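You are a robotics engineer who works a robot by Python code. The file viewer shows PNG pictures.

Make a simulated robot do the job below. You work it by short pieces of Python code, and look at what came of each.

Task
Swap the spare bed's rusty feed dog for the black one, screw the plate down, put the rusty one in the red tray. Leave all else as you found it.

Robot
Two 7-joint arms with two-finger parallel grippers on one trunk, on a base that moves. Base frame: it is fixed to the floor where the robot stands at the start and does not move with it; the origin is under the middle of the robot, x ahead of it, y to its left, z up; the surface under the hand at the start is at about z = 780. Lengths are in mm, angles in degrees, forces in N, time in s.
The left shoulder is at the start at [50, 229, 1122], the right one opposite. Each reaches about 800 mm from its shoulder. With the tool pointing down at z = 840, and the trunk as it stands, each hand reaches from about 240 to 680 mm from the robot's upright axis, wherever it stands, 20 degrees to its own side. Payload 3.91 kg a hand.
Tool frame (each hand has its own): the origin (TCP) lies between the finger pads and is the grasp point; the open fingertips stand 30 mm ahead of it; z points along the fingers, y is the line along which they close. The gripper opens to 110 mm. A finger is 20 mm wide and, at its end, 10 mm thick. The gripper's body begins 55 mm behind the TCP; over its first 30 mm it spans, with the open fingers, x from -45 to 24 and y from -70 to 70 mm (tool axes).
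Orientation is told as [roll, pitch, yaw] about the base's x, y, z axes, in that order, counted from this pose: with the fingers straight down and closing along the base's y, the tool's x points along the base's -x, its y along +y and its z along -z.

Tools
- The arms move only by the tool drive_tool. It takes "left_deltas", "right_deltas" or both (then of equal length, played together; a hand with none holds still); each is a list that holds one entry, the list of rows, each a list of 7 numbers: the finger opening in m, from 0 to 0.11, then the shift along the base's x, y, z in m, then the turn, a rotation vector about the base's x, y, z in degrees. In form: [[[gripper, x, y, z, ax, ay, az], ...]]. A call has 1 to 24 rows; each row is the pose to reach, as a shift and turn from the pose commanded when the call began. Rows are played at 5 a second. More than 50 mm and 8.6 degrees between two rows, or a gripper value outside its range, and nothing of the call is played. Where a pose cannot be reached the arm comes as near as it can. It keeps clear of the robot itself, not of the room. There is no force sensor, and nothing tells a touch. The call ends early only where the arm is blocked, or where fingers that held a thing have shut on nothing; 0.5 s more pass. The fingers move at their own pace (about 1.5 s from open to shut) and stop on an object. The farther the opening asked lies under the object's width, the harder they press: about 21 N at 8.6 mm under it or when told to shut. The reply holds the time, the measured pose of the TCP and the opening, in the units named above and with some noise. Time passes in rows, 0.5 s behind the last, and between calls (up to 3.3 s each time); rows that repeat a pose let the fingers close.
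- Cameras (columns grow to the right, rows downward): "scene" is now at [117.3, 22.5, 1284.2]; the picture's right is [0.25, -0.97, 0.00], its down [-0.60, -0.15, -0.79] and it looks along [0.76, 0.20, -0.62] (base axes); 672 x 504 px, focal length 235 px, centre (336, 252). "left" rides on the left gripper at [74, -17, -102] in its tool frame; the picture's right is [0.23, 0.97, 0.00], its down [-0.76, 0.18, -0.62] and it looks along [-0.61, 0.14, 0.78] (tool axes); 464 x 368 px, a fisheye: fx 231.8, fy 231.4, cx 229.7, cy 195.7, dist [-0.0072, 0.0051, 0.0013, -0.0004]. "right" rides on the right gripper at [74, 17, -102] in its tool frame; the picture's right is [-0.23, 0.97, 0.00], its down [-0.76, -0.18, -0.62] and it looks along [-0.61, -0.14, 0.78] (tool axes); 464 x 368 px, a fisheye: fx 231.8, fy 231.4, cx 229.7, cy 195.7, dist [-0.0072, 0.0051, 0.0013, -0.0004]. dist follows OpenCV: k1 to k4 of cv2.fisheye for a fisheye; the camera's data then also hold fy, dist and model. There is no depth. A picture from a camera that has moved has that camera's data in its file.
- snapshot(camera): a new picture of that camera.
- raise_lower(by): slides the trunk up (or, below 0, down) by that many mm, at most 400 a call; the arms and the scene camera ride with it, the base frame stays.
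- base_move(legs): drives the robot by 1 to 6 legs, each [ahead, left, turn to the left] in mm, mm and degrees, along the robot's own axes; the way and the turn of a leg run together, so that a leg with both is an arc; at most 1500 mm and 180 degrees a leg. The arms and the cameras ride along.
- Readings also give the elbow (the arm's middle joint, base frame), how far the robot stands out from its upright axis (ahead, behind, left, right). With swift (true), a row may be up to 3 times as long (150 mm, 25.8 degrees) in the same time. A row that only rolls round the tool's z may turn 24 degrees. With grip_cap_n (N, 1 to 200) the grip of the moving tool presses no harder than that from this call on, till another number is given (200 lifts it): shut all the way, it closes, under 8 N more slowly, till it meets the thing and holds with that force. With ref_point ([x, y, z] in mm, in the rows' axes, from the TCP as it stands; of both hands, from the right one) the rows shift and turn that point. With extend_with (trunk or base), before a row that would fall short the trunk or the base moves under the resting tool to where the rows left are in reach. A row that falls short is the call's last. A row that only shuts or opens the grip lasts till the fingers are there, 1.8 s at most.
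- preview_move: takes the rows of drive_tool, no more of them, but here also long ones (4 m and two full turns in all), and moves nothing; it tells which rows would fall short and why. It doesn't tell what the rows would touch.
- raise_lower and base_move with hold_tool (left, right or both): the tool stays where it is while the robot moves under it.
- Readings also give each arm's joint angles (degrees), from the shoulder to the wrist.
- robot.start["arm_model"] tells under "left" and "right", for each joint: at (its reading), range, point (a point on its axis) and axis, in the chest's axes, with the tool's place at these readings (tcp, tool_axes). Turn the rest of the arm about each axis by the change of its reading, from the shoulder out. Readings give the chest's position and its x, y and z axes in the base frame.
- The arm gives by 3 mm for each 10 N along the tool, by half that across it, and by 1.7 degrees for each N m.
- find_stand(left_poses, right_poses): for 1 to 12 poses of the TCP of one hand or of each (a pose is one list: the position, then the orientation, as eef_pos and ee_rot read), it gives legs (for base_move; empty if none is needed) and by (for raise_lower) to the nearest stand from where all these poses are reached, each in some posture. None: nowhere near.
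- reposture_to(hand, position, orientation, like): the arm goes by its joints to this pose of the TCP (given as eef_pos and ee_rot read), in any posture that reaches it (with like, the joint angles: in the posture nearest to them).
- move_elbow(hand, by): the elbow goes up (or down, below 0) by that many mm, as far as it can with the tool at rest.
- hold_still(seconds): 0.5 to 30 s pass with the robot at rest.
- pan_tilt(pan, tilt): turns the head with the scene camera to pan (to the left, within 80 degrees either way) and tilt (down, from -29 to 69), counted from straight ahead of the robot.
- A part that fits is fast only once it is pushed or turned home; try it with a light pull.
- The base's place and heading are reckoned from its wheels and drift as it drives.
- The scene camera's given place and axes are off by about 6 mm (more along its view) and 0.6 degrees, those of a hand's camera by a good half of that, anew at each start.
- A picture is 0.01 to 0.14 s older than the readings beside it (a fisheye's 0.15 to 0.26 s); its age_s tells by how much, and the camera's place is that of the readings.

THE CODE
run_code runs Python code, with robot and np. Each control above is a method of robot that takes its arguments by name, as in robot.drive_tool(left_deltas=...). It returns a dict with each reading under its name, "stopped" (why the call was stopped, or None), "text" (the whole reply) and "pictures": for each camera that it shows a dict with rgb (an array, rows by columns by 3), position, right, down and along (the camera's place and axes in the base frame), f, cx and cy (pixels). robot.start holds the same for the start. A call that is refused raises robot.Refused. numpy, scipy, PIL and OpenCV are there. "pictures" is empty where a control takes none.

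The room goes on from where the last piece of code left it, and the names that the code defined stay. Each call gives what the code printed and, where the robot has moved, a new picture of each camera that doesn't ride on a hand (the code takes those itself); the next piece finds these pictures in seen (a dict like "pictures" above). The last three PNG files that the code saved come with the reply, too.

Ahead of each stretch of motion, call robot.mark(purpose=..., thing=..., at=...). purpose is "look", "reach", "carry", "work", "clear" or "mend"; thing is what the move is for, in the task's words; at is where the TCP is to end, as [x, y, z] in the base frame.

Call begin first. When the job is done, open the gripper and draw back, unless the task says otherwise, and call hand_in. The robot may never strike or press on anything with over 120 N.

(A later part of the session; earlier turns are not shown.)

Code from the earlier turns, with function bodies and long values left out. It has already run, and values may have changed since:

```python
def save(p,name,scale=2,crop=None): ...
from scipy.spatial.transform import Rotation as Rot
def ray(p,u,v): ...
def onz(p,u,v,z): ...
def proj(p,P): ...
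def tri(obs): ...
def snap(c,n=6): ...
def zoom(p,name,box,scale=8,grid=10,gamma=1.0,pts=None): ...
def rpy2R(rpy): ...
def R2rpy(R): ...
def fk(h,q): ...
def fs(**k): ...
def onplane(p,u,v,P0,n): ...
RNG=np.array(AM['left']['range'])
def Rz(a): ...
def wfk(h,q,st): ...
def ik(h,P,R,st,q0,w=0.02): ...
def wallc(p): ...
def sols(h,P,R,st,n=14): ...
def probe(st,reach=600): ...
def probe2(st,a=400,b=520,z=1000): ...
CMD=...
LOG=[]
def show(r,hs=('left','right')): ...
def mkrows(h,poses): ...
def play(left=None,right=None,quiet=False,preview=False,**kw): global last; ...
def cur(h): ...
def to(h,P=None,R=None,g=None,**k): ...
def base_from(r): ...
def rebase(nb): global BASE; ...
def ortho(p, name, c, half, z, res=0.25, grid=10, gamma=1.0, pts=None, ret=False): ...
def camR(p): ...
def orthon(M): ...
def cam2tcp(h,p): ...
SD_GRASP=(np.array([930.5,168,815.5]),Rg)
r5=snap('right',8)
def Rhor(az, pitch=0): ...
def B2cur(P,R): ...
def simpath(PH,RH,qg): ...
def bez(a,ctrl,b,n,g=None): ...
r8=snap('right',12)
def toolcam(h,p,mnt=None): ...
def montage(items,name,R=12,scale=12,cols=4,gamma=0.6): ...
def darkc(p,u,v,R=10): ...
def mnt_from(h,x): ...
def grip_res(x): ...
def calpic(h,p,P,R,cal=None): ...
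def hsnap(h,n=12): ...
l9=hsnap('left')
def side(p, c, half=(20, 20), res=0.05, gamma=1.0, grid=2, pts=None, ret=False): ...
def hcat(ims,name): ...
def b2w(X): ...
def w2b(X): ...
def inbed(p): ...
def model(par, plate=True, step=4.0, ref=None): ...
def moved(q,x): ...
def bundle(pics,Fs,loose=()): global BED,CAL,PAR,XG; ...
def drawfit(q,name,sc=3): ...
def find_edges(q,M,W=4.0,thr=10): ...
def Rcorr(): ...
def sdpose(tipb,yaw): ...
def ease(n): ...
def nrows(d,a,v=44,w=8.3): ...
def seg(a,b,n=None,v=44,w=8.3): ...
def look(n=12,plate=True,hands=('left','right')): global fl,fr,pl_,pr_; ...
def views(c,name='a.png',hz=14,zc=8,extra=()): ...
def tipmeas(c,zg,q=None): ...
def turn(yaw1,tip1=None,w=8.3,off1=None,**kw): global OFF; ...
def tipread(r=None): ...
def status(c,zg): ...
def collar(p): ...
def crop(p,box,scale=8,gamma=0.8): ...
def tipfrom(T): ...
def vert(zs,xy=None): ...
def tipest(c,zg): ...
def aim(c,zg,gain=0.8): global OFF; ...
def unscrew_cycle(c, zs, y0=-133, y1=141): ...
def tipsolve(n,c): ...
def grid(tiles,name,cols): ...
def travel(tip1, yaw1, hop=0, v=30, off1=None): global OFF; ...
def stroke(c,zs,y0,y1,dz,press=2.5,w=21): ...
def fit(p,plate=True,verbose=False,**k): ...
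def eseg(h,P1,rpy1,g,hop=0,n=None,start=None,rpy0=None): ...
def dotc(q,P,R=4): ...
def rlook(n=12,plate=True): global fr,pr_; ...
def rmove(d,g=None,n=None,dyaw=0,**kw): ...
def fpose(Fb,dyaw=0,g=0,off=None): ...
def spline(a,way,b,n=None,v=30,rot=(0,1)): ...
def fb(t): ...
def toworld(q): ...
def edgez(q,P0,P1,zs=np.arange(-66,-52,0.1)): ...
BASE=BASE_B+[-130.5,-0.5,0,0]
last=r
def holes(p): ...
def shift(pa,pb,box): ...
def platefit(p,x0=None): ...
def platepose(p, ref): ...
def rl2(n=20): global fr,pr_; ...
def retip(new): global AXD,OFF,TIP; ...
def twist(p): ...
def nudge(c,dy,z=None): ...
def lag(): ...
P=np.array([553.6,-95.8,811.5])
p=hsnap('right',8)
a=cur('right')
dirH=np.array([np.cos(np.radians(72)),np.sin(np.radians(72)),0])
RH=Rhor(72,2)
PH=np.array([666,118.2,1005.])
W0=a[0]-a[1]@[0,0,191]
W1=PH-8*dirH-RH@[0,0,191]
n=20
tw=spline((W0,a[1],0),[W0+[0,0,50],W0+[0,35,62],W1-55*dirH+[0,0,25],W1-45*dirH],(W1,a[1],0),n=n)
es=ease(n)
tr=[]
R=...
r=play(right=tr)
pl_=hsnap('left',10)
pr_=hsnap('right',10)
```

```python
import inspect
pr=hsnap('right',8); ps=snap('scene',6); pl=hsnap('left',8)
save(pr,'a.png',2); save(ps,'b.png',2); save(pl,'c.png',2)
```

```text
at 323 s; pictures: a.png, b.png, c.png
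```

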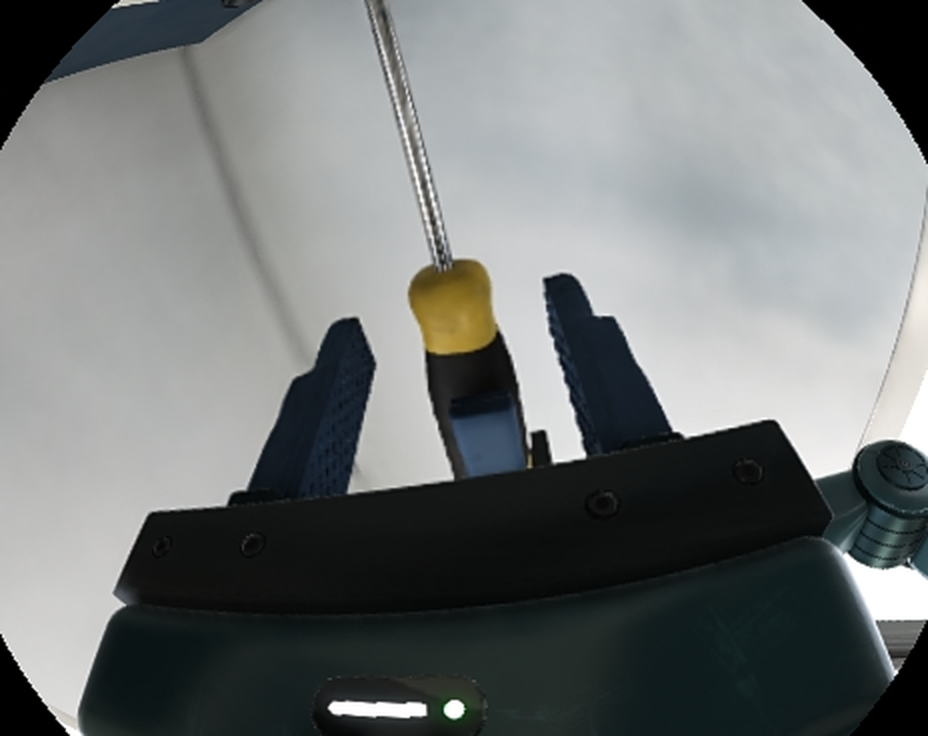

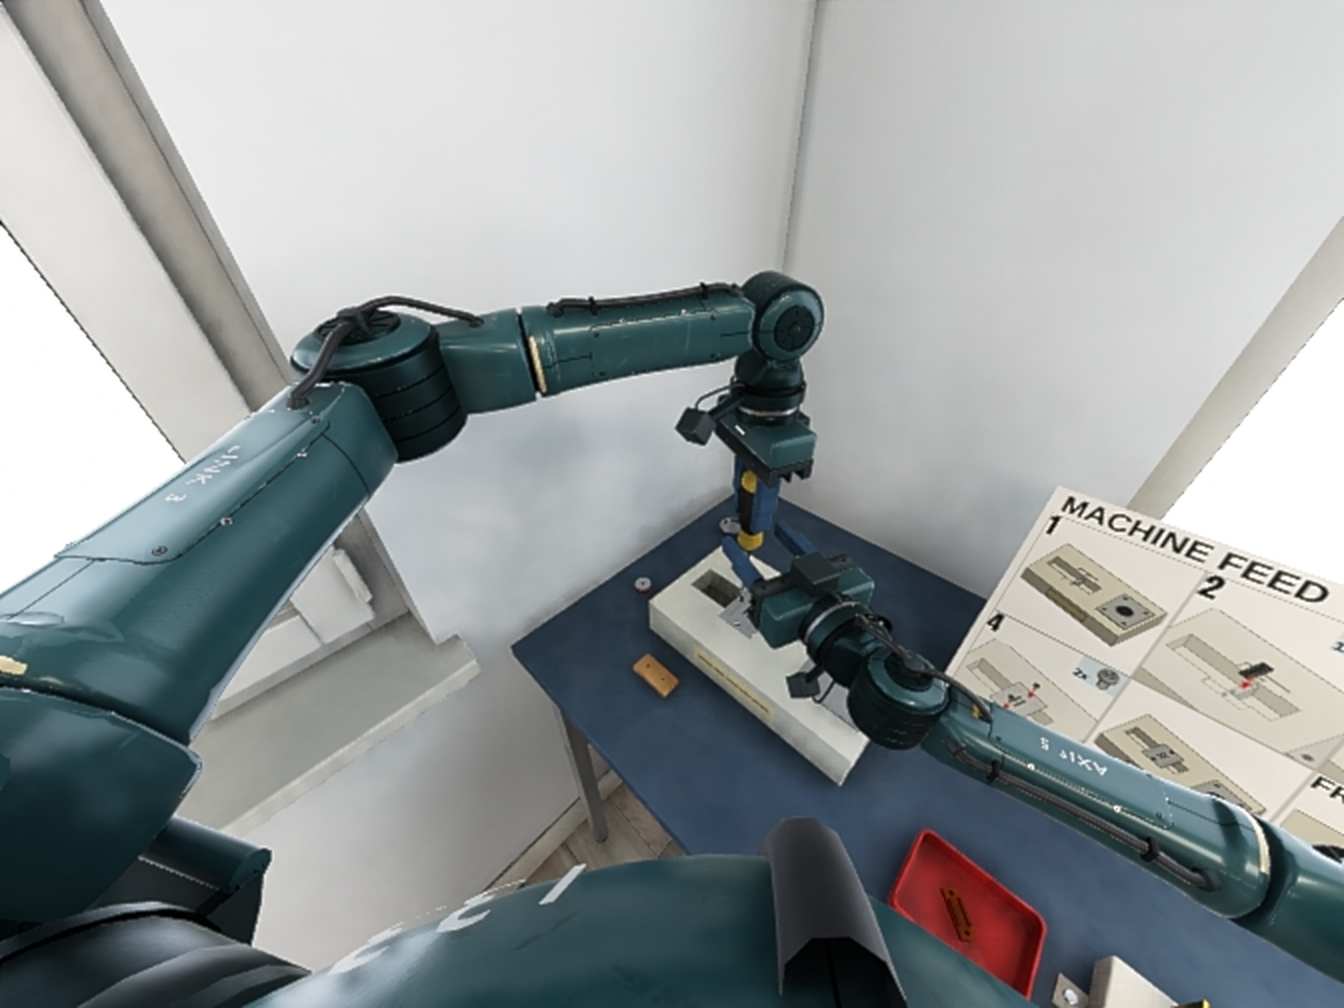

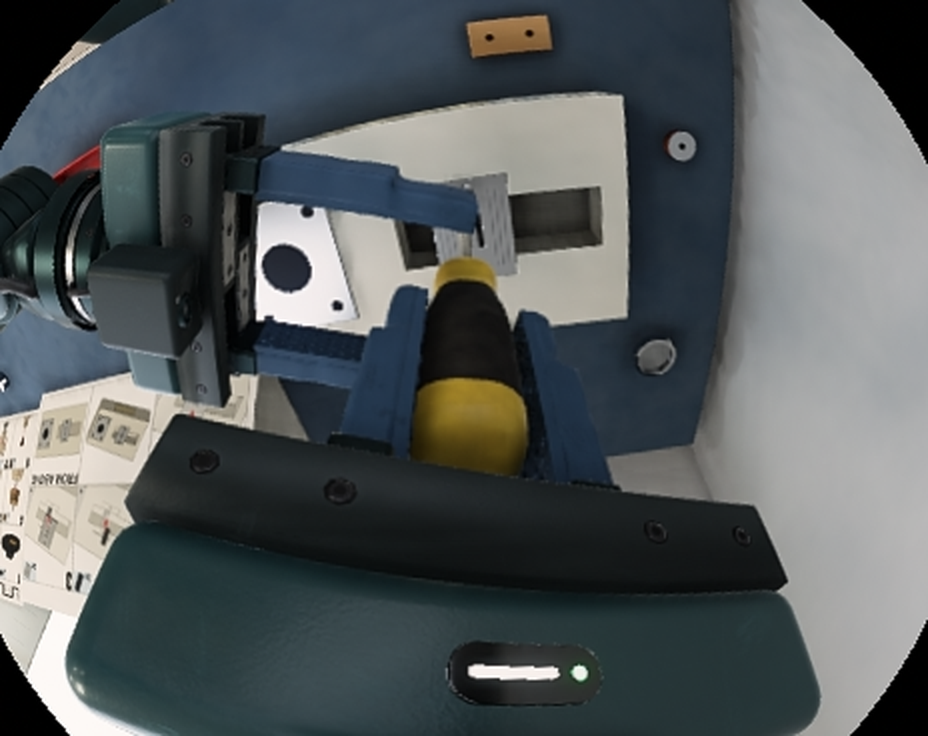

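```python
for i,(c,r) in enumerate(LOG[:14]):
    print(i,r['time'],'base',r['robot x, y, heading'],'chest',r['chest position'][2])
    for h in ('left','right'):
        print('   ',h,c[h]['P'].round(1),R2rpy(c[h]['R']).round(1),c[h]['g'],'read',r[h+'_eef_pos'],'gap',r[h+'_finger_gap'],'q',r[h+'_joint angles'],'elb',r[h+'_elbow'])
save(r5,'a.png',2)
```

```text
0 6.7 base [-1.4, -151.7, 0.1] chest 1123.1
    left [400. -73. 900.] [0. 0. 0.] 110.0 read [400.7, -72.6, 900.5] gap 109.9 q [68.5, 28.5, -71.4, 110.0, 74.6, -103.5, 76.6] elb [314.0, 206.6, 1027.7]
    right [ 400. -483. 1015.] [   0.    0. -144.] 110.0 read [398.8, -484.0, 1013.7] gap 110.1 q [106.1, 70.6, -93.4, 112.1, -80.5, 98.7, 6.2] elb [168.9, -665.9, 1153.9]
1 12.2 base [251.4, -150.5, 68.3] chest 1121.9
    left [323.7 250.1 899.4] [ 0.   0.  68.3] 110.0 read [323.6, 248.7, 900.1] gap 109.9 q [68.5, 28.5, -71.4, 110.0, 74.6, -103.5, 76.6] elb [32.1, 273.3, 1022.7]
    right [927. 168. 868.] [  3.  -0. -80.] 62 read [927.3, 165.4, 867.4] gap 61.9 q [85.9, 54.0, -96.9, 51.2, -87.7, 79.0, -34.7] elb [776.0, -93.3, 1106.7]
2 14.2 base [251.4, -150.5, 68.3] chest 1121.9
    left [323.7 250.1 899.4] [ 0.   0.  68.3] 110.0 read [323.6, 248.8, 900.0] gap 109.9 q [68.5, 28.5, -71.4, 110.0, 74.6, -103.5, 76.6] elb [32.1, 273.3, 1022.7]
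    right [930.5 168.  815.5] [  2.5   0.  -82.3] 0 read [929.8, 165.7, 816.3] gap 26.6 q [79.6, 50.7, -96.6, 45.0, -86.5, 73.5, -35.2] elb [769.8, -80.7, 1080.0]
3 19.7 base [251.4, -150.5, 68.3] chest 1201.2
    left [ 443.2  300.3 1175. ] [ 0.   0.  14.8] 60 read [443.7, 300.1, 1174.2] gap 60.0 q [105.9, 5.6, -82.7, 67.1, 101.7, -104.2, 10.7] elb [156.3, 258.2, 1287.1]
    right [ 593.6  159.2 1000. ] [   0.     0.  -122.2] 0 read [593.9, 159.3, 1001.0] gap 26.6 q [95.0, 51.7, -97.9, 113.9, -88.9, 84.7, 72.5] elb [772.8, -83.1, 1216.0]
4 29.3 base [256.6, -184.4, 34.8] chest 1200.7
    left [ 666.8   31.5 1047. ] [  0.   0. -18.] 56 read [666.8, 32.0, 1047.2] gap 56.1 q [94.6, 3.4, -89.3, 77.4, 94.5, -92.1, 21.5] elb [422.4, 206.1, 1226.9]
    right [660.  10. 990.] [ -0. -88.  72.] 0 read [660.7, 8.3, 990.8] gap 26.6 q [41.1, 52.1, -80.3, 124.7, -47.7, -35.8, 100.0] elb [675.9, -459.9, 1047.7]
5 30.3 base [256.6, -184.4, 34.8] chest 1200.7
    left [ 663.5   30.5 1044. ] [  0.   0. -18.] 0 read [663.9, 31.3, 1044.5] gap 29.6 q [94.2, 4.2, -89.3, 78.9, 94.1, -91.5, 22.3] elb [419.9, 210.6, 1220.4]
    right [660.  10. 990.] [ -0. -88.  72.] 0 read [660.5, 8.0, 990.6] gap 26.6 q [41.1, 52.1, -80.3, 124.7, -47.7, -35.8, 100.0] elb [675.9, -459.9, 1047.7]
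6 31.3 base [256.6, -184.4, 34.8] chest 1200.7
    left [ 663.5   30.5 1044. ] [  0.   0. -18.] 0 read [663.9, 30.8, 1044.0] gap 29.5 q [94.2, 4.1, -89.4, 78.9, 94.1, -91.4, 22.2] elb [419.9, 210.6, 1220.4]
    right [660.3   8.5 990.7] [ -0. -88.  72.] 70 read [660.5, 8.0, 990.9] gap 69.9 q [41.1, 52.1, -80.3, 124.7, -47.7, -35.9, 100.0] elb [675.9, -459.9, 1047.7]
7 36.2 base [256.6, -184.4, 34.8] chest 1203.2
    left [ 666.6  144.  1030. ] [   0.    0. -108.] 0 read [665.7, 144.1, 1029.9] gap 29.5 q [91.4, 14.1, -89.1, 73.6, 91.1, -91.9, -83.2] elb [385.6, 250.4, 1210.0]
    right [703.  97. 882.] [  0. -38.  95.] 110 read [703.0, 99.6, 881.9] gap 110.0 q [61.8, 29.5, -81.7, 87.9, 68.0, -45.1, -3.3] elb [709.5, -316.6, 1071.8]
8 38.8 base [256.6, -184.4, 34.8] chest 1201.2
    left [ 668.1  145.2 1020. ] [ -2.3   1.2 170. ] 0 read [668.9, 144.7, 1021.2] gap 29.6 q [91.0, 14.7, -89.9, 75.6, 88.3, -89.8, -164.1] elb [385.0, 253.1, 1209.6]
    right [703.  97. 882.] [  0. -38.  95.] 110 read [703.2, 99.3, 882.3] gap 110.0 q [61.9, 29.7, -81.6, 88.2, 67.8, -45.2, -3.0] elb [708.3, -317.5, 1073.2]
9 40.2 base [256.6, -184.4, 34.8] chest 1201.3
    left [ 667.2  144.4 1010.8] [ -2.3   1.2 170. ] 0 read [667.8, 143.7, 1014.6] gap 29.6 q [90.3, 14.7, -90.2, 75.9, 87.8, -89.3, -163.6] elb [386.1, 252.5, 1201.6]
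    right [703.  97. 882.] [  0. -38.  95.] 110 read [704.9, 100.3, 881.8] gap 110.0 q [61.9, 29.6, -81.6, 88.2, 67.8, -45.2, -3.0] elb [708.3, -317.5, 1073.2]
10 43.4 base [256.6, -184.4, 34.8] chest 1201.6
    left [ 667.2  144.4 1010.8] [ -2.3   1.2 -90. ] 0 read [668.6, 143.5, 1014.2] gap 29.3 q [90.0, 12.4, -89.8, 71.2, 89.7, -92.6, -66.1] elb [393.7, 244.6, 1201.5]
    right [703.  97. 882.] [  0. -38.  95.] 110 read [705.0, 100.0, 881.6] gap 110.0 q [62.0, 29.7, -81.8, 88.2, 67.8, -45.1, -2.9] elb [711.1, -317.8, 1072.8]
11 46.7 base [256.6, -184.4, 34.8] chest 1202.4
    left [ 667.5  144.7 1011.4] [ -1.9   1.  140. ] 0 read [667.7, 144.1, 1014.4] gap 29.3 q [90.6, 15.1, -90.9, 75.9, 89.1, -88.0, 165.8] elb [383.1, 256.2, 1206.5]
    right [703.  97. 882.] [  0. -38.  95.] 110 read [704.7, 100.0, 881.7] gap 110.0 q [62.1, 29.7, -82.1, 88.1, 67.9, -44.7, -2.9] elb [710.9, -317.2, 1074.7]
12 50.4 base [256.6, -184.4, 34.8] chest 1202.9
    left [ 667.5  144.7 1020.5] [  -1.8    1.  -130. ] 0 read [668.2, 144.7, 1020.9] gap 29.3 q [90.6, 13.0, -89.8, 73.0, 88.9, -92.3, -104.8] elb [389.5, 247.7, 1206.8]
    right [703.  97. 882.] [  0. -38.  95.] 110 read [704.9, 100.1, 881.3] gap 110.0 q [62.5, 29.7, -82.8, 88.0, 68.2, -44.3, -2.7] elb [711.9, -318.7, 1077.6]
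13 54.4 base [256.6, -184.4, 34.8] chest 1202.5
    left [ 667.9  144.7 1012.5] [ -1.8   1.  141. ] 0 read [668.0, 144.3, 1013.8] gap 29.2 q [89.8, 14.8, -89.6, 75.7, 88.1, -89.2, 167.2] elb [382.2, 252.8, 1204.5]
    right [703.  97. 882.] [  0. -38.  95.] 110 read [704.6, 100.0, 881.7] gap 110.0 q [62.5, 29.7, -82.8, 88.1, 68.2, -44.4, -2.7] elb [711.9, -318.7, 1077.6]
at 323 s; pictures: a.png
```

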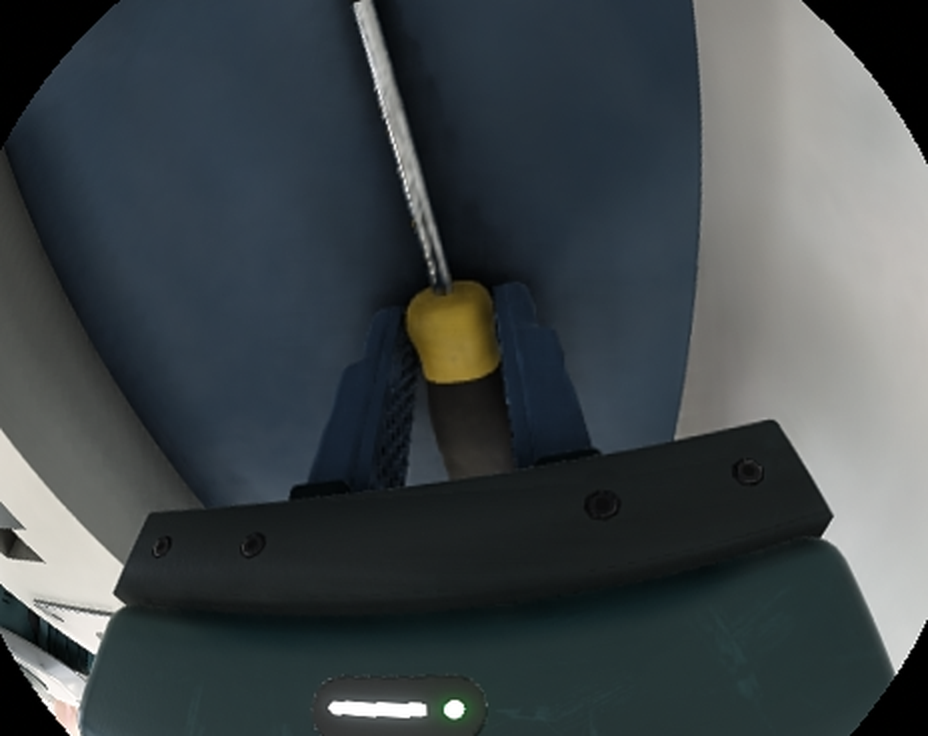

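```python
dirH=np.array([np.cos(np.radians(72)),np.sin(np.radians(72)),0])
P1=CMD['right']['P']+8.5*dirH+[0,0,-1.5]
robot.mark(purpose='reach',thing='screwdriver',at=[float(x) for x in P1.round(1)])
RHc=CMD['right']['R']
rows=[(CMD['right']['P']+(P1-CMD['right']['P'])*0.7,RHc,58),(P1,RHc,50),(P1,RHc,0)]
r=play(right=rows,grip_cap_n=200); show(r,['left'])
pr=hsnap('right',6); pl=hsnap('left',6); save(pr,'a.png',2); save(pl,'b.png',2)
```

```text
right t 324.7 pos [664.0, 120.8, 1002.7] cmd [ 666.2  118.7 1003.5] rot [3.1, -88.3, 68.9] cmd [ -0. -88.  72.] gap 26.6 q [45.2, 31.9, -75.2, 109.5, -33.0, -34.9, 84.5] elb [673.6, -351.6, 1012.6]
left t 324.7 pos [668.6, 143.2, 1056.2] cmd [ 668.5  143.5 1056.2] rot [-0.2, 0.1, -18.2] cmd [ -0.1   0.3 -18. ] gap 29.3 q [95.8, 13.7, -90.6, 72.7, 95.2, -92.5, 6.1] elb [388.4, 249.4, 1232.7]
at 325 s; pictures: scene, a.png, b.png
```

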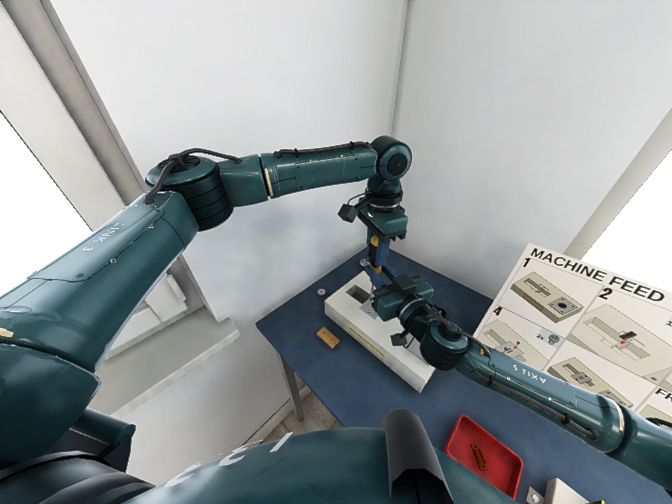

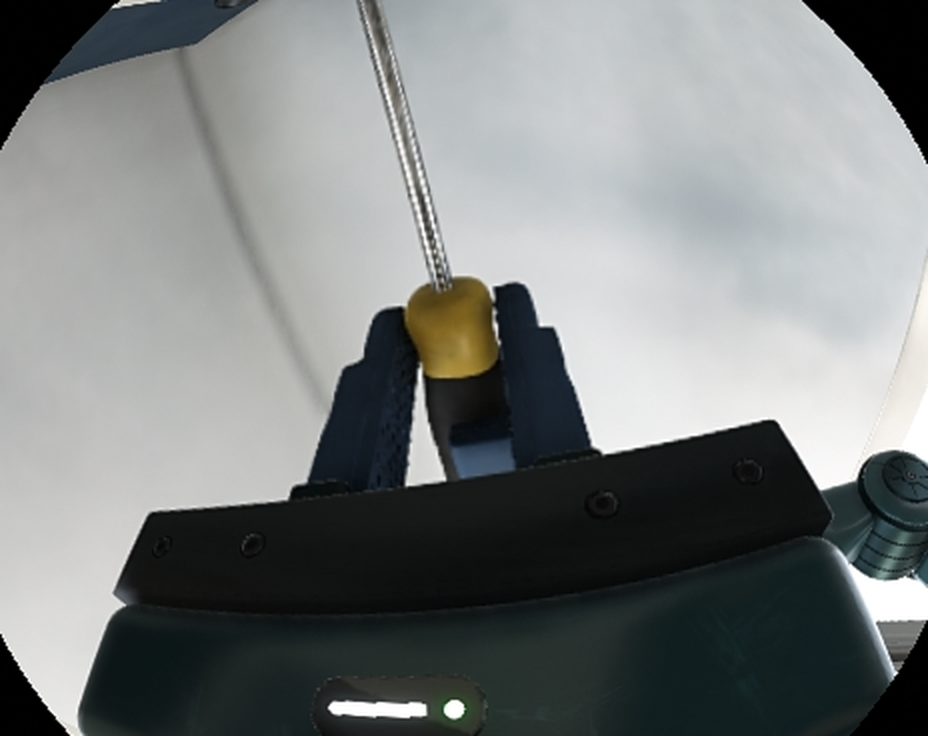

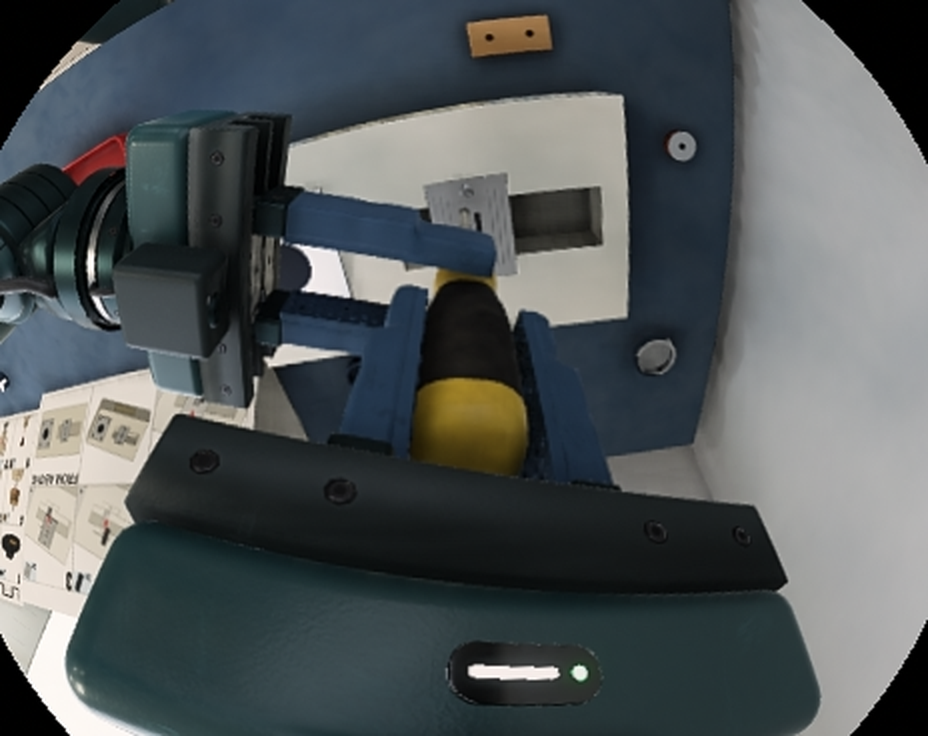

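```python
print(RNG)
for i,(c,r) in list(enumerate(LOG))[-14:]:
    h='right'; print(i,r['time'],c[h]['P'].round(1),R2rpy(c[h]['R']).round(1),c[h]['g'],'q',r[h+'_joint angles'],'elb',r[h+'_elbow'])
def simul(h,rows,st,q0,every=3):
    q=np.array(q0,float)
    for i,(P,R,g) in enumerate(rows):
        s=st[i] if isinstance(st,list) else st
        q,e=ik(h,P,R,s,q)
        if i%every==0 or i==len(rows)-1:
            pts=wfk(h,q,s)[2]
            print(i,P.round(),'q',q.round(),'e',round(e,1),'elb',pts[3].round(),'wr',pts[5].round(),'tip',(P+R@[113,0,24]).round(),'butt',(P+R@[-88,0,20]).round())
    return q
stB=BASE.copy(); stA=np.array([249.6,-151.7,68.3,1201.3])
a=cur('right'); PM=np.array([735,125,945.]); RM=rpy2R([0,0,-35])
rowsR=seg(a,(PM,RM,0)); print(len(rowsR))
q=simul('right',rowsR,stB,last['right_joint angles'])
sts=[stB+(stA-stB)*s for s in np.linspace(0,1,10)]
q=simul('right',[(PM,RM,0)]*10,sts,q)
rows2=spline((PM,RM,0),[[925,168,900]],(SD_GRASP[0],SD_GRASP[1],0),rot=(0,0.6)); print(len(rows2))
q2=simul('right',rows2,stA,q)
```

```text
[[ -66.  170.]
 [ -23.  147.]
 [-147.  147.]
 [   2.  144.]
 [-164.  164.]
 [-115.  115.]
 [-172.  172.]]
105 301.9 [704.5  96.5 882. ] [  0. -38.  95.] 110 q [65.7, 30.3, -86.9, 88.8, 69.7, -42.2, -0.8] elb [713.3, -318.5, 1089.0]
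106 303.2 [704.5  96.5 882. ] [  0. -38.  95.] 110 q [65.7, 30.3, -86.9, 88.8, 69.7, -42.2, -0.8] elb [713.3, -318.5, 1089.0]
107 304.4 [704.5  96.5 882. ] [  0. -38.  95.] 110 q [65.7, 30.3, -86.9, 88.8, 69.7, -42.2, -0.8] elb [713.3, -318.5, 1089.0]
108 305.8 [704.5  96.5 882. ] [  0. -38.  95.] 110 q [65.6, 30.3, -87.0, 88.7, 69.7, -42.2, -0.9] elb [713.3, -318.5, 1089.0]
109 307.0 [704.5  96.5 882. ] [  0. -38.  95.] 110 q [65.7, 30.3, -86.9, 88.8, 69.7, -42.2, -0.8] elb [713.3, -318.5, 1089.0]
110 308.4 [704.5  96.5 882. ] [  0. -38.  95.] 110 q [65.7, 30.3, -86.9, 88.8, 69.7, -42.2, -0.8] elb [713.3, -318.5, 1089.0]
111 309.7 [704.5  96.5 882. ] [  0. -38.  95.] 110 q [65.6, 30.3, -87.0, 88.7, 69.7, -42.2, -0.9] elb [713.3, -318.5, 1089.0]
112 312.3 [704.5  96.5 882. ] [  0. -38.  95.] 110 q [65.7, 30.3, -86.9, 88.8, 69.7, -42.2, -0.8] elb [713.3, -318.5, 1089.0]
113 314.6 [554.  -95.5 835. ] [ 0.  0. 50.] 34 q [56.8, 35.4, -93.2, 122.5, 54.8, -86.0, 74.0] elb [702.6, -351.1, 1054.4]
114 316.3 [553.6 -95.8 811.5] [ 0.  0. 50.] 0 q [54.7, 34.9, -94.5, 119.5, 52.1, -83.5, 72.8] elb [699.0, -354.0, 1048.4]
115 318.4 [ 609.  -194.   813.2] [ 0.  0. 50.] 0 q [53.2, 57.8, -94.2, 127.6, 51.7, -75.1, 60.4] elb [691.1, -467.1, 1090.8]
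116 319.2 [ 609.  -194.   814.7] [ 0.  0. 50.] 30 q [53.2, 57.8, -94.2, 127.6, 51.7, -75.2, 60.4] elb [691.1, -467.1, 1090.8]
117 323.3 [ 663.5  110.6 1005. ] [ -0. -88.  72.] 58 q [45.0, 33.3, -75.4, 111.5, -33.0, -35.5, 84.5] elb [676.7, -361.0, 1013.1]
118 324.7 [ 666.2  118.7 1003.5] [ -0. -88.  72.] 0 q [45.2, 31.9, -75.2, 109.5, -33.0, -34.9, 84.5] elb [673.6, -351.6, 1012.6]
19
0 [ 668.  119. 1002.] q [ 46.  32. -76. 110. -29. -39.  84.] e 0.0 elb [ 678. -349. 1014.] wr [ 602.  -59. 1015.] tip [669. 136. 887.] butt [ 681.  142. 1088.]
3 [680. 120. 991.] q [ 47.  26. -73. 111. -12. -59.  83.] e 0.0 elb [ 672. -318. 1009.] wr [ 581.  -33. 1045.] tip [652. 129. 880.] butt [ 723.  144. 1068.]
6 [693. 121. 980.] q [ 48.  17. -66. 106.   2. -78.  87.] e 0.0 elb [ 660. -274. 1005.] wr [ 581.    6. 1081.] tip [634. 132. 882.] butt [ 762.  137. 1037.]
9 [707. 122. 969.] q [ 50.   8. -57.  95.  13. -92.  92.] e 0.0 elb [ 646. -230. 1010.] wr [ 607.   50. 1114.] tip [624. 143. 891.] butt [ 791.  121. 1000.]
12 [720. 124. 958.] q [  53.    0.  -48.   79.   22. -102.   98.] e 0.0 elb [ 633. -188. 1025.] wr [ 657.   91. 1134.] tip [625. 163. 906.] butt [807. 100. 963.]
15 [732. 125. 948.] q [  58.   -6.  -39.   59.   28. -107.  104.] e 0.0 elb [ 626. -154. 1054.] wr [ 718.  120. 1137.] tip [637. 184. 918.] butt [808.  80. 932.]
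18 [735. 125. 945.] q [  60.   -7.  -37.   53.   29. -107.  105.] e 0.0 elb [ 625. -146. 1064.] wr [ 735.  125. 1135.] tip [642. 190. 921.] butt [807.  75. 925.]
0 [735. 125. 945.] q [  60.   -7.  -37.   53.   29. -107.  105.] e 0.0 elb [ 625. -146. 1064.] wr [ 735.  125. 1135.] tip [642. 190. 921.] butt [807.  75. 925.]
3 [735. 125. 945.] q [  52.    9.  -32.   74.   33. -115.  111.] e 0.0 elb [ 657. -143. 1023.] wr [ 735.  125. 1135.] tip [642. 190. 921.] butt [807.  75. 925.]
6 [735. 125. 945.] q [  45.   30.  -31.   90.   48. -115.  122.] e 0.0 elb [ 706. -151. 1020.] wr [ 735.  125. 1135.] tip [642. 190. 921.] butt [807.  75. 925.]
9 [735. 125. 945.] q [  30.   46.  -18.  103.   55. -114.  128.] e 0.0 elb [ 731. -153. 1021.] wr [ 735.  125. 1135.] tip [642. 190. 921.] butt [807.  75. 925.]
12
0 [750. 128. 941.] q [  31.   46.  -18.  100.   54. -113.  129.] e 0.0 elb [ 732. -151. 1022.] wr [ 749.  128. 1131.] tip [663. 200. 917.] butt [818.  72. 922.]
3 [826. 145. 924.] q [  36.   44.  -16.   83.   47. -108.  138.] e 0.0 elb [ 732. -131. 1029.] wr [ 821.  144. 1113.] tip [775. 246. 899.] butt [866.  67. 904.]
6 [900. 162. 896.] q [ 46.  40. -18.  58.  39. -99. 142.] e 0.0 elb [ 731.  -90. 1047.] wr [ 892.  161. 1086.] tip [886. 274. 872.] butt [913.  75. 876.]
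9 [930. 168. 830.] q [ 52.  35. -21.  34.  36. -84. 132.] e 0.0 elb [ 720.  -53. 1058.] wr [ 921.  167. 1019.] tip [915. 280. 806.] butt [942.  81. 810.]
11 [930. 168. 816.] q [ 53.  34. -22.  29.  36. -81. 131.] e 0.0 elb [ 717.  -46. 1060.] wr [ 922.  167. 1005.] tip [916. 280. 792.] butt [943.  81. 796.]
at 325 s; pictures: none, as the robot has not moved
```

```python
aL=cur('left'); aR=cur('right')
PL=np.array([565,115,1125.])
rowsL=[(aL[0],aL[1],60)]+spline((aL[0],aL[1],60),[[622,157,1090]],(PL,aL[1],60),v=34)
PM=np.array([765,105,945.]); 
mv=eseg('right',PM,[0,0,-5],0,hop=15,rpy0=[0,-88,72])
rowsR=[aR]*3+mv
print(len(rowsL),len(rowsR))
def handpts(h,P,R,g):
    pts=[]
    for y in (-1,1):
        for z in np.arange(-55,31,10):
            for x in (-10,10):
                for t in (0,10 if z>0 else 18): pts.append([x,y*(g/2+t),z])
    for x in (-45,-10,24):
        for y in np.linspace(-70,70,6):
            for z in (-55,-85,-115): pts.append([x,y,z])
    s=17 if h=='right' else -17
    for dx in (-20,25):
        for dy in (-20,20):
            for dz in (-30,15): pts.append([74+dx,s+dy,-102+dz])
    for z in (-140,-165,-190,-215,-235):
        for an in np.arange(0,6.28,0.8): pts.append([45*np.cos(an),45*np.sin(an),z])
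    return np.array(pts)@R.T+P
from scipy.spatial.distance import cdist
for i in range(len(rowsR)):
    l=rowsL[min(i,len(rowsL)-1)]; rr=rowsR[i]
    A=handpts('left',*l); B=handpts('right',rr[0],rr[1],27)
    S=np.array([[x,0,22] for x in np.arange(-80,10,5)])@rr[1].T+rr[0]
    print(i,'hands',cdist(A,B).min().round(),'handle',(cdist(A,S).min()-15).round(),'tip',(rr[0]+rr[1]@[113,0,26]).round(), 'lowest',B[:,2].min().round())
q=simul('right',rowsR,stB,last['right_joint angles'])
q=simul('right',[rowsR[-1]]*10,sts,q)
ql=simul('left',rowsL,stB,last['left_joint angles'])
print('left at A',wfk('left',ql,stA)[0].round(),wfk('left',ql,stA)[2].round())
play(left=rowsL,right=rowsR,preview=True)
```

```text
7 21
0 hands 17.0 handle 14.0 tip [673. 140. 890.] lowest 908.0
1 hands 30.0 handle 17.0 tip [673. 140. 890.] lowest 908.0
2 hands 34.0 handle 30.0 tip [673. 140. 890.] lowest 908.0
3 hands 28.0 handle 48.0 tip [675. 133. 888.] lowest 912.0
4 hands 31.0 handle 74.0 tip [678. 124. 887.] lowest 919.0
5 hands 26.0 handle 101.0 tip [679. 112. 886.] lowest 929.0
6 hands 21.0 handle 119.0 tip [678. 102. 885.] lowest 940.0
7 hands 29.0 handle 134.0 tip [676.  93. 886.] lowest 950.0
8 hands 29.0 handle 149.0 tip [673.  86. 887.] lowest 961.0
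9 hands 20.0 handle 163.0 tip [668.  80. 889.] lowest 970.0
10 hands 6.0 handle 175.0 tip [664.  77. 892.] lowest 965.0
11 hands 7.0 handle 184.0 tip [659.  76. 894.] lowest 960.0
12 hands 10.0 handle 192.0 tip [654.  77. 897.] lowest 955.0
13 hands 9.0 handle 200.0 tip [651.  81. 901.] lowest 949.0
14 hands 10.0 handle 208.0 tip [648.  86. 904.] lowest 943.0
15 hands 34.0 handle 216.0 tip [647.  92. 908.] lowest 936.0
16 hands 57.0 handle 224.0 tip [647. 100. 912.] lowest 930.0
17 hands 70.0 handle 231.0 tip [649. 108. 916.] lowest 925.0
18 hands 80.0 handle 234.0 tip [651. 112. 918.] lowest 922.0
19 hands 85.0 handle 236.0 tip [652. 114. 919.] lowest 920.0
20 hands 86.0 handle 237.0 tip [652. 115. 919.] lowest 920.0
0 [ 666.  119. 1004.] q [ 46.  32. -75. 110. -32. -35.  84.] e 0.0 elb [ 677. -354. 1014.] wr [ 607.  -62. 1010.] tip [672. 138. 890.] butt [ 673.  141. 1091.]
3 [ 670.  118. 1003.] q [ 48.  32. -77. 111. -26. -40.  81.] e 0.0 elb [ 683. -348. 1022.] wr [ 603.  -59. 1020.] tip [674. 131. 888.] butt [ 679.  144. 1089.]
6 [ 688.  116. 1000.] q [ 56.  27. -78. 112.  -2. -65.  71.] e 0.0 elb [ 695. -308. 1044.] wr [ 586.  -29. 1069.] tip [677. 100. 886.] butt [ 717.  157. 1075.]
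9 [708. 113. 993.] q [ 60.  18. -72. 104.  15. -85.  69.] e 0.0 elb [ 691. -260. 1056.] wr [ 594.   19. 1113.] tip [667.  79. 891.] butt [ 763.  158. 1049.]
12 [728. 110. 981.] q [ 62.  11. -65.  89.  28. -98.  72.] e 0.0 elb [ 679. -219. 1064.] wr [ 633.   68. 1140.] tip [653.  77. 899.] butt [ 805.  145. 1012.]
15 [748. 107. 963.] q [  64.    5.  -57.   70.   38. -103.   75.] e 0.0 elb [ 667. -190. 1073.] wr [ 698.  100. 1146.] tip [646.  92. 910.] butt [837. 121. 967.]
18 [763. 105. 947.] q [  65.    1.  -50.   54.   44. -103.   77.] e 0.0 elb [ 660. -173. 1082.] wr [ 758.  106. 1137.] tip [651. 112. 920.] butt [852. 100. 930.]
20 [765. 105. 945.] q [  65.    1.  -49.   53.   45. -103.   77.] e 0.0 elb [ 660. -172. 1084.] wr [ 765.  105. 1135.] tip [652. 115. 921.] butt [853.  97. 925.]
0 [765. 105. 945.] q [  65.    1.  -49.   53.   45. -103.   77.] e 0.0 elb [ 660. -172. 1084.] wr [ 765.  105. 1135.] tip [652. 115. 921.] butt [853.  97. 925.]
3 [765. 105. 945.] q [  56.   19.  -42.   74.   47. -109.   84.] e 0.0 elb [ 696. -175. 1049.] wr [ 765.  105. 1135.] tip [652. 115. 921.] butt [853.  97. 925.]
6 [765. 105. 945.] q [  46.   36.  -32.   89.   52. -112.   90.] e 0.0 elb [ 723. -175. 1033.] wr [ 765.  105. 1135.] tip [652. 115. 921.] butt [853.  97. 925.]
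9 [765. 105. 945.] q [  28.   53.  -18.  102.   60. -110.   95.] e 0.0 elb [ 747. -180. 1041.] wr [ 765.  105. 1135.] tip [652. 115. 921.] butt [853.  97. 925.]
0 [ 668.  143. 1056.] q [ 96.  14. -91.  73.  95. -93.   6.] e 0.0 elb [ 389.  249. 1232.] wr [ 670.  144. 1246.] tip [ 561.  178. 1033.] butt [ 752.  116. 1036.]
3 [ 602.  142. 1102.] q [100.  24. -88.  91. 100. -97.  14.] e 0.0 elb [ 341.  285. 1255.] wr [ 603.  142. 1292.] tip [ 494.  177. 1079.] butt [ 685.  114. 1082.]
6 [ 565.  115. 1125.] q [103.  27. -85. 100. 104. -98.  22.] e 0.0 elb [ 327.  291. 1268.] wr [ 566.  115. 1315.] tip [ 457.  150. 1102.] butt [ 649.   88. 1105.]
left at A [ 340.  268. 1125.] [[ 115.  -44. 1201.]
 [  55.  -21. 1201.]
 [  46.   70. 1220.]
 [  44.  283. 1268.]
 [ 140.  291. 1286.]
 [ 341.  268. 1315.]
 [ 340.  268. 1260.]]
21 rows: every row is in reach
at 325 s; pictures: scene
```

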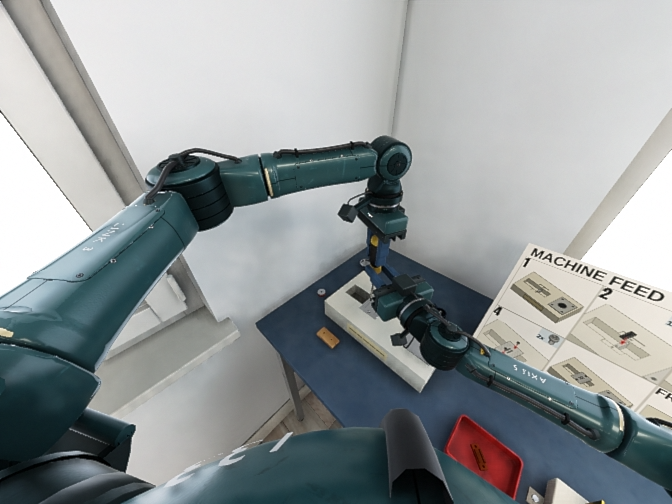

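```python
PL=np.array([552,105,1140.])
rowsL=[(aL[0],aL[1],60)]+spline((aL[0],aL[1],60),[[622,155,1095]],(PL,aL[1],60),v=38)
PM=np.array([775,100,945.]); e0=np.array([0,-88,72.]); e1=np.array([0,0,-5.])
mv=[]
for s in ease(18):
    sx=1-(1-s)**2.2
    P=aR[0]+(PM-aR[0])*np.array([sx,sx,s**1.5])
    mv.append((P,rpy2R(e0+(e1-e0)*s),0))
rowsR=[aR]*3+mv
print(len(rowsL),len(rowsR))
for i in range(len(rowsR)):
    l=rowsL[min(i,len(rowsL)-1)]; rr=rowsR[i]
    A=handpts('left',*l); B=handpts('right',rr[0],rr[1],27)
    S=np.array([[x,0,22] for x in np.arange(-80,10,5)])@rr[1].T+rr[0]
    print(i,'hands',cdist(A,B).min().round(),'handle',(cdist(A,S).min()-15).round(),'tip',(rr[0]+rr[1]@[113,0,26]).round(), 'lowest',B[:,2].min().round())
q=simul('right',rowsR,stB,last['right_joint angles'])
q=simul('right',[rowsR[-1]]*10,sts,q)
ql=simul('left',rowsL,stB,last['left_joint angles'])
print('left at A',wfk('left',ql,stA)[0].round(),wfk('left',ql,stA)[2].round())
print(max(np.degrees(Rot.from_matrix(b[1]@a[1].T).magnitude()) for a,b in zip(rowsR,rowsR[1:])))
_=play(left=rowsL,right=rowsR,preview=True)
```

```text
7 21
0 hands 17.0 handle 14.0 tip [673. 140. 890.] lowest 908.0
1 hands 34.0 handle 17.0 tip [673. 140. 890.] lowest 908.0
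2 hands 33.0 handle 31.0 tip [673. 140. 890.] lowest 908.0
3 hands 35.0 handle 58.0 tip [680. 132. 888.] lowest 912.0
4 hands 49.0 handle 98.0 tip [689. 121. 886.] lowest 919.0
5 hands 54.0 handle 135.0 tip [697. 109. 884.] lowest 928.0
6 hands 61.0 handle 160.0 tip [702.  97. 883.] lowest 937.0
7 hands 67.0 handle 180.0 tip [705.  87. 882.] lowest 946.0
8 hands 53.0 handle 199.0 tip [705.  79. 882.] lowest 956.0
9 hands 42.0 handle 214.0 tip [703.  73. 883.] lowest 964.0
10 hands 40.0 handle 226.0 tip [699.  70. 885.] lowest 959.0
11 hands 37.0 handle 234.0 tip [694.  68. 888.] lowest 954.0
12 hands 38.0 handle 241.0 tip [689.  69. 891.] lowest 948.0
13 hands 45.0 handle 247.0 tip [683.  73. 895.] lowest 943.0
14 hands 55.0 handle 252.0 tip [677.  78. 900.] lowest 938.0
15 hands 71.0 handle 255.0 tip [672.  85. 905.] lowest 933.0
16 hands 92.0 handle 259.0 tip [667.  94. 910.] lowest 928.0
17 hands 101.0 handle 261.0 tip [664. 102. 915.] lowest 924.0
18 hands 108.0 handle 262.0 tip [663. 107. 917.] lowest 921.0
19 hands 112.0 handle 262.0 tip [663. 109. 919.] lowest 920.0
20 hands 113.0 handle 262.0 tip [662. 110. 919.] lowest 920.0
0 [ 666.  119. 1004.] q [ 46.  32. -75. 110. -32. -35.  84.] e 0.0 elb [ 677. -354. 1014.] wr [ 607.  -62. 1010.] tip [672. 138. 890.] butt [ 673.  141. 1091.]
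3 [ 674.  117. 1003.] q [ 48.  33. -77. 110. -26. -39.  81.] e 0.0 elb [ 684. -350. 1024.] wr [ 607.  -60. 1020.] tip [679. 130. 888.] butt [ 684.  143. 1089.]
6 [712. 111. 997.] q [ 57.  29. -78. 110.  -1. -61.  72.] e 0.0 elb [ 702. -320. 1053.] wr [ 611.  -34. 1067.] tip [701.  95. 883.] butt [ 741.  152. 1072.]
9 [742. 106. 987.] q [ 62.  22. -74. 101.  18. -79.  69.] e 0.0 elb [ 702. -277. 1069.] wr [ 629.   12. 1107.] tip [702.  72. 885.] butt [ 797.  151. 1043.]
12 [762. 102. 975.] q [ 65.  15. -68.  86.  32. -92.  70.] e 0.0 elb [ 693. -234. 1078.] wr [ 667.   60. 1134.] tip [688.  69. 893.] butt [ 840.  137. 1006.]
15 [773. 100. 960.] q [ 66.   7. -60.  67.  42. -99.  73.] e 0.0 elb [ 679. -199. 1086.] wr [ 723.   93. 1143.] tip [671.  85. 907.] butt [862. 114. 964.]
18 [775. 100. 947.] q [  67.    3.  -54.   53.   49. -100.   77.] e 0.0 elb [ 670. -180. 1093.] wr [ 770.  100. 1137.] tip [663. 107. 919.] butt [863.  95. 929.]
20 [775. 100. 945.] q [  67.    3.  -53.   52.   50. -100.   77.] e 0.0 elb [ 669. -178. 1093.] wr [ 775.  100. 1135.] tip [662. 110. 921.] butt [863.  92. 925.]
0 [775. 100. 945.] q [  67.    3.  -53.   52.   50. -100.   77.] e 0.0 elb [ 669. -178. 1093.] wr [ 775.  100. 1135.] tip [662. 110. 921.] butt [863.  92. 925.]
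3 [775. 100. 945.] q [  59.   22.  -47.   73.   52. -106.   85.] e 0.0 elb [ 708. -184. 1062.] wr [ 775.  100. 1135.] tip [662. 110. 921.] butt [863.  92. 925.]
6 [775. 100. 945.] q [  49.   40.  -38.   89.   58. -108.   91.] e 0.0 elb [ 738. -186. 1052.] wr [ 775.  100. 1135.] tip [662. 110. 921.] butt [863.  92. 925.]
9 [775. 100. 945.] q [  32.   60.  -26.  101.   67. -103.   96.] e 0.0 elb [ 764. -194. 1074.] wr [ 775.  100. 1135.] tip [662. 110. 921.] butt [863.  92. 925.]
0 [ 668.  143. 1056.] q [ 96.  14. -91.  73.  95. -93.   6.] e 0.0 elb [ 389.  249. 1232.] wr [ 670.  144. 1246.] tip [ 561.  178. 1033.] butt [ 752.  116. 1036.]
3 [ 594.  135. 1113.] q [101.  25. -87.  92. 101. -98.  16.] e 0.0 elb [ 339.  285. 1260.] wr [ 596.  135. 1303.] tip [ 487.  170. 1089.] butt [ 678.  108. 1092.]
6 [ 552.  105. 1140.] q [ 105.   27.  -84.  103.  106. -100.   25.] e 0.0 elb [ 323.  291. 1276.] wr [ 553.  105. 1330.] tip [ 444.  140. 1117.] butt [ 636.   78. 1120.]
left at A [ 335.  252. 1140.] [[ 115.  -44. 1201.]
 [  55.  -21. 1201.]
 [  45.   69. 1222.]
 [  41.  281. 1276.]
 [ 137.  285. 1297.]
 [ 336.  253. 1330.]
 [ 335.  253. 1275.]]
7.861356568869006
21 rows: every row is in reach
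at 325 s; pictures: scene
```

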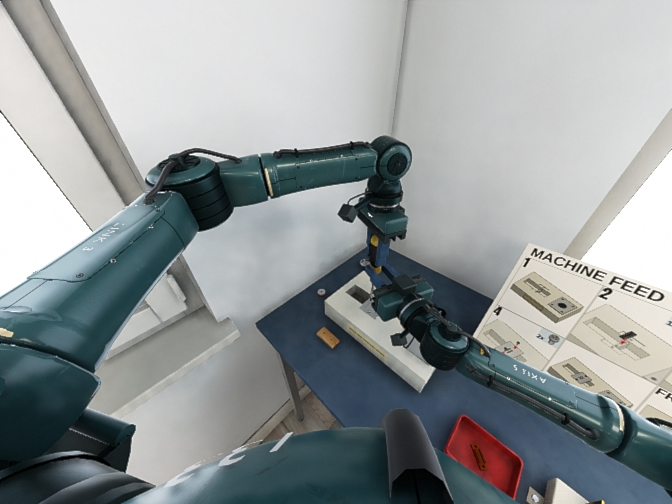

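```python
robot.mark(purpose='carry',thing='screwdriver',at=[930.5,168.0,816.0])
r=play(left=rowsL,right=rowsR)
print(r['chest position'],r['robot x, y, heading'])
pr=hsnap('right',6); save(pr,'a.png',2)
```

```text
left t 329.5 pos [552.9, 105.3, 1140.1] cmd [ 552.  105. 1140.] rot [-0.2, 0.1, -18.2] cmd [ -0.1   0.3 -18. ] gap 60.0 q [104.5, 27.4, -83.7, 102.8, 105.8, -99.6, 24.3] elb [324.0, 292.7, 1273.2]
right t 329.5 pos [772.8, 102.5, 944.0] cmd [775. 100. 945.] rot [0.1, -0.4, -4.9] cmd [ 0.  0. -5.] gap 26.5 q [67.2, 2.7, -53.4, 51.9, 49.5, -100.3, 77.4] elb [666.3, -179.0, 1092.8]
[258.6, -185.5, 1201.2] [260.7, -188.9, 34.8]
at 330 s; pictures: scene, a.png
```

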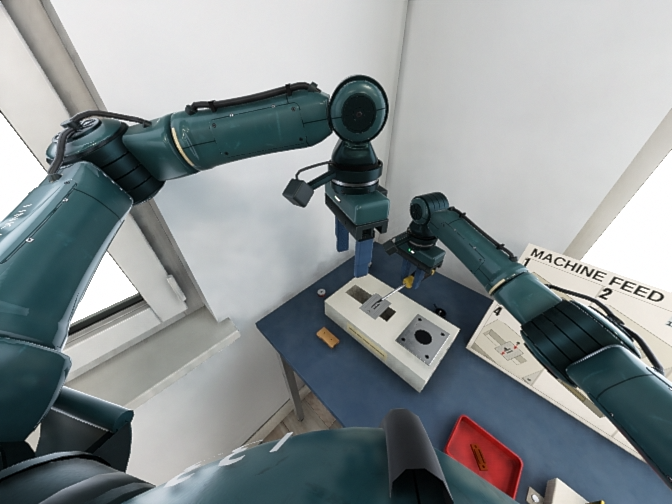

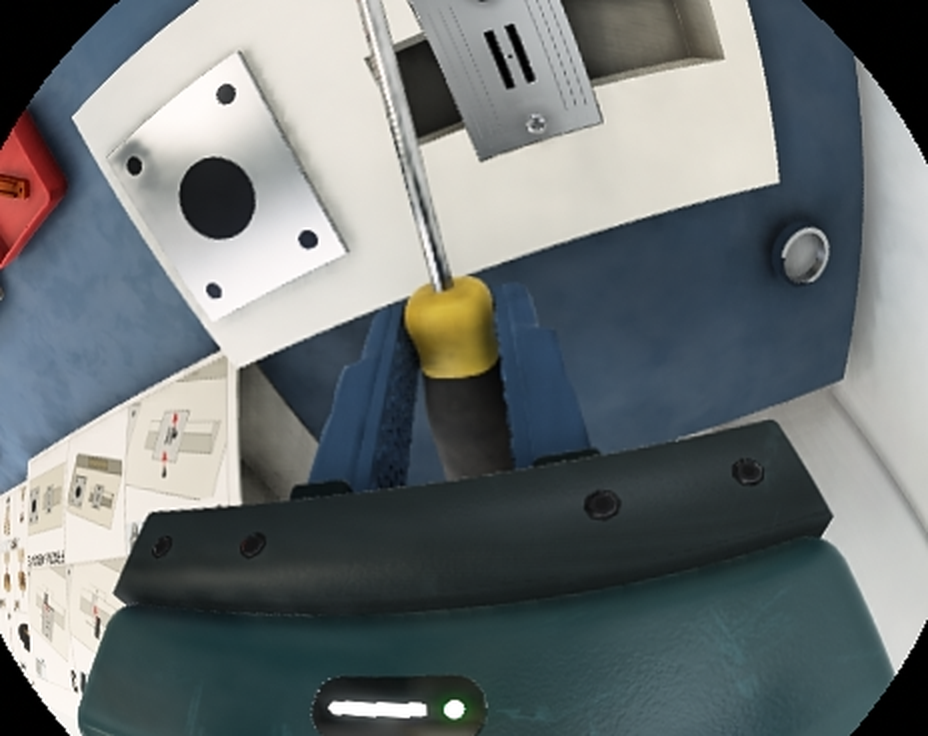

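```python
keep=dict(CMD['right'])
r=robot.base_move(legs=[[21.5,27,33.3]],hold_tool='right')
print(r['text'])
rebase(base_from(r)); CMD['right']=keep; last=r; show(r)
pr=hsnap('right',6); save(pr,'a.png',2)
```

```text
time: 334.9
left_eef_pos: [333.5, 252.3, 1140.4]
left_ee_rot: [-0.1, 0.0, 15.5]
left_finger_gap: 60.0
left_joint angles: [104.5, 27.4, -83.7, 102.8, 105.8, -99.6, 24.4]
left_elbow: [39.4, 281.3, 1276.3]
right_eef_pos: [770.7, 104.4, 943.9]
right_ee_rot: [0.1, -0.4, -4.3]
right_finger_gap: 26.5
right_joint angles: [32.9, 60.1, -27.7, 101.5, 66.5, -102.9, 97.1]
right_elbow: [763.8, -190.2, 1073.7]
trunk travel left (down, up): [-422.0, 81.0]
robot x, y, heading: [251.1, -147.1, 68.6]
stands out: [490.0, 295.0, 412.0, 565.0]
chest position: [249.4, -151.9, 1201.2]
chest axes: [[0.3654, 0.9308, -0.0003], [-0.9308, 0.3654, 0.0001], [0.0002, 0.0002, 1.0]]
head pan, tilt: [14.4, 38.1]
left t 334.9 pos [333.5, 252.3, 1140.4] cmd [ 333.   254.  1139.9] rot [-0.1, 0.0, 15.5] cmd [-0.1  0.3 15.8] gap 60.0 q [104.5, 27.4, -83.7, 102.8, 105.8, -99.6, 24.4] elb [39.4, 281.3, 1276.3]
right t 334.9 pos [770.7, 104.4, 943.9] cmd [775. 100. 945.] rot [0.1, -0.4, -4.3] cmd [ 0.  0. -5.] gap 26.5 q [32.9, 60.1, -27.7, 101.5, 66.5, -102.9, 97.1] elb [763.8, -190.2, 1073.7]
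at 335 s; pictures: scene, a.png
```

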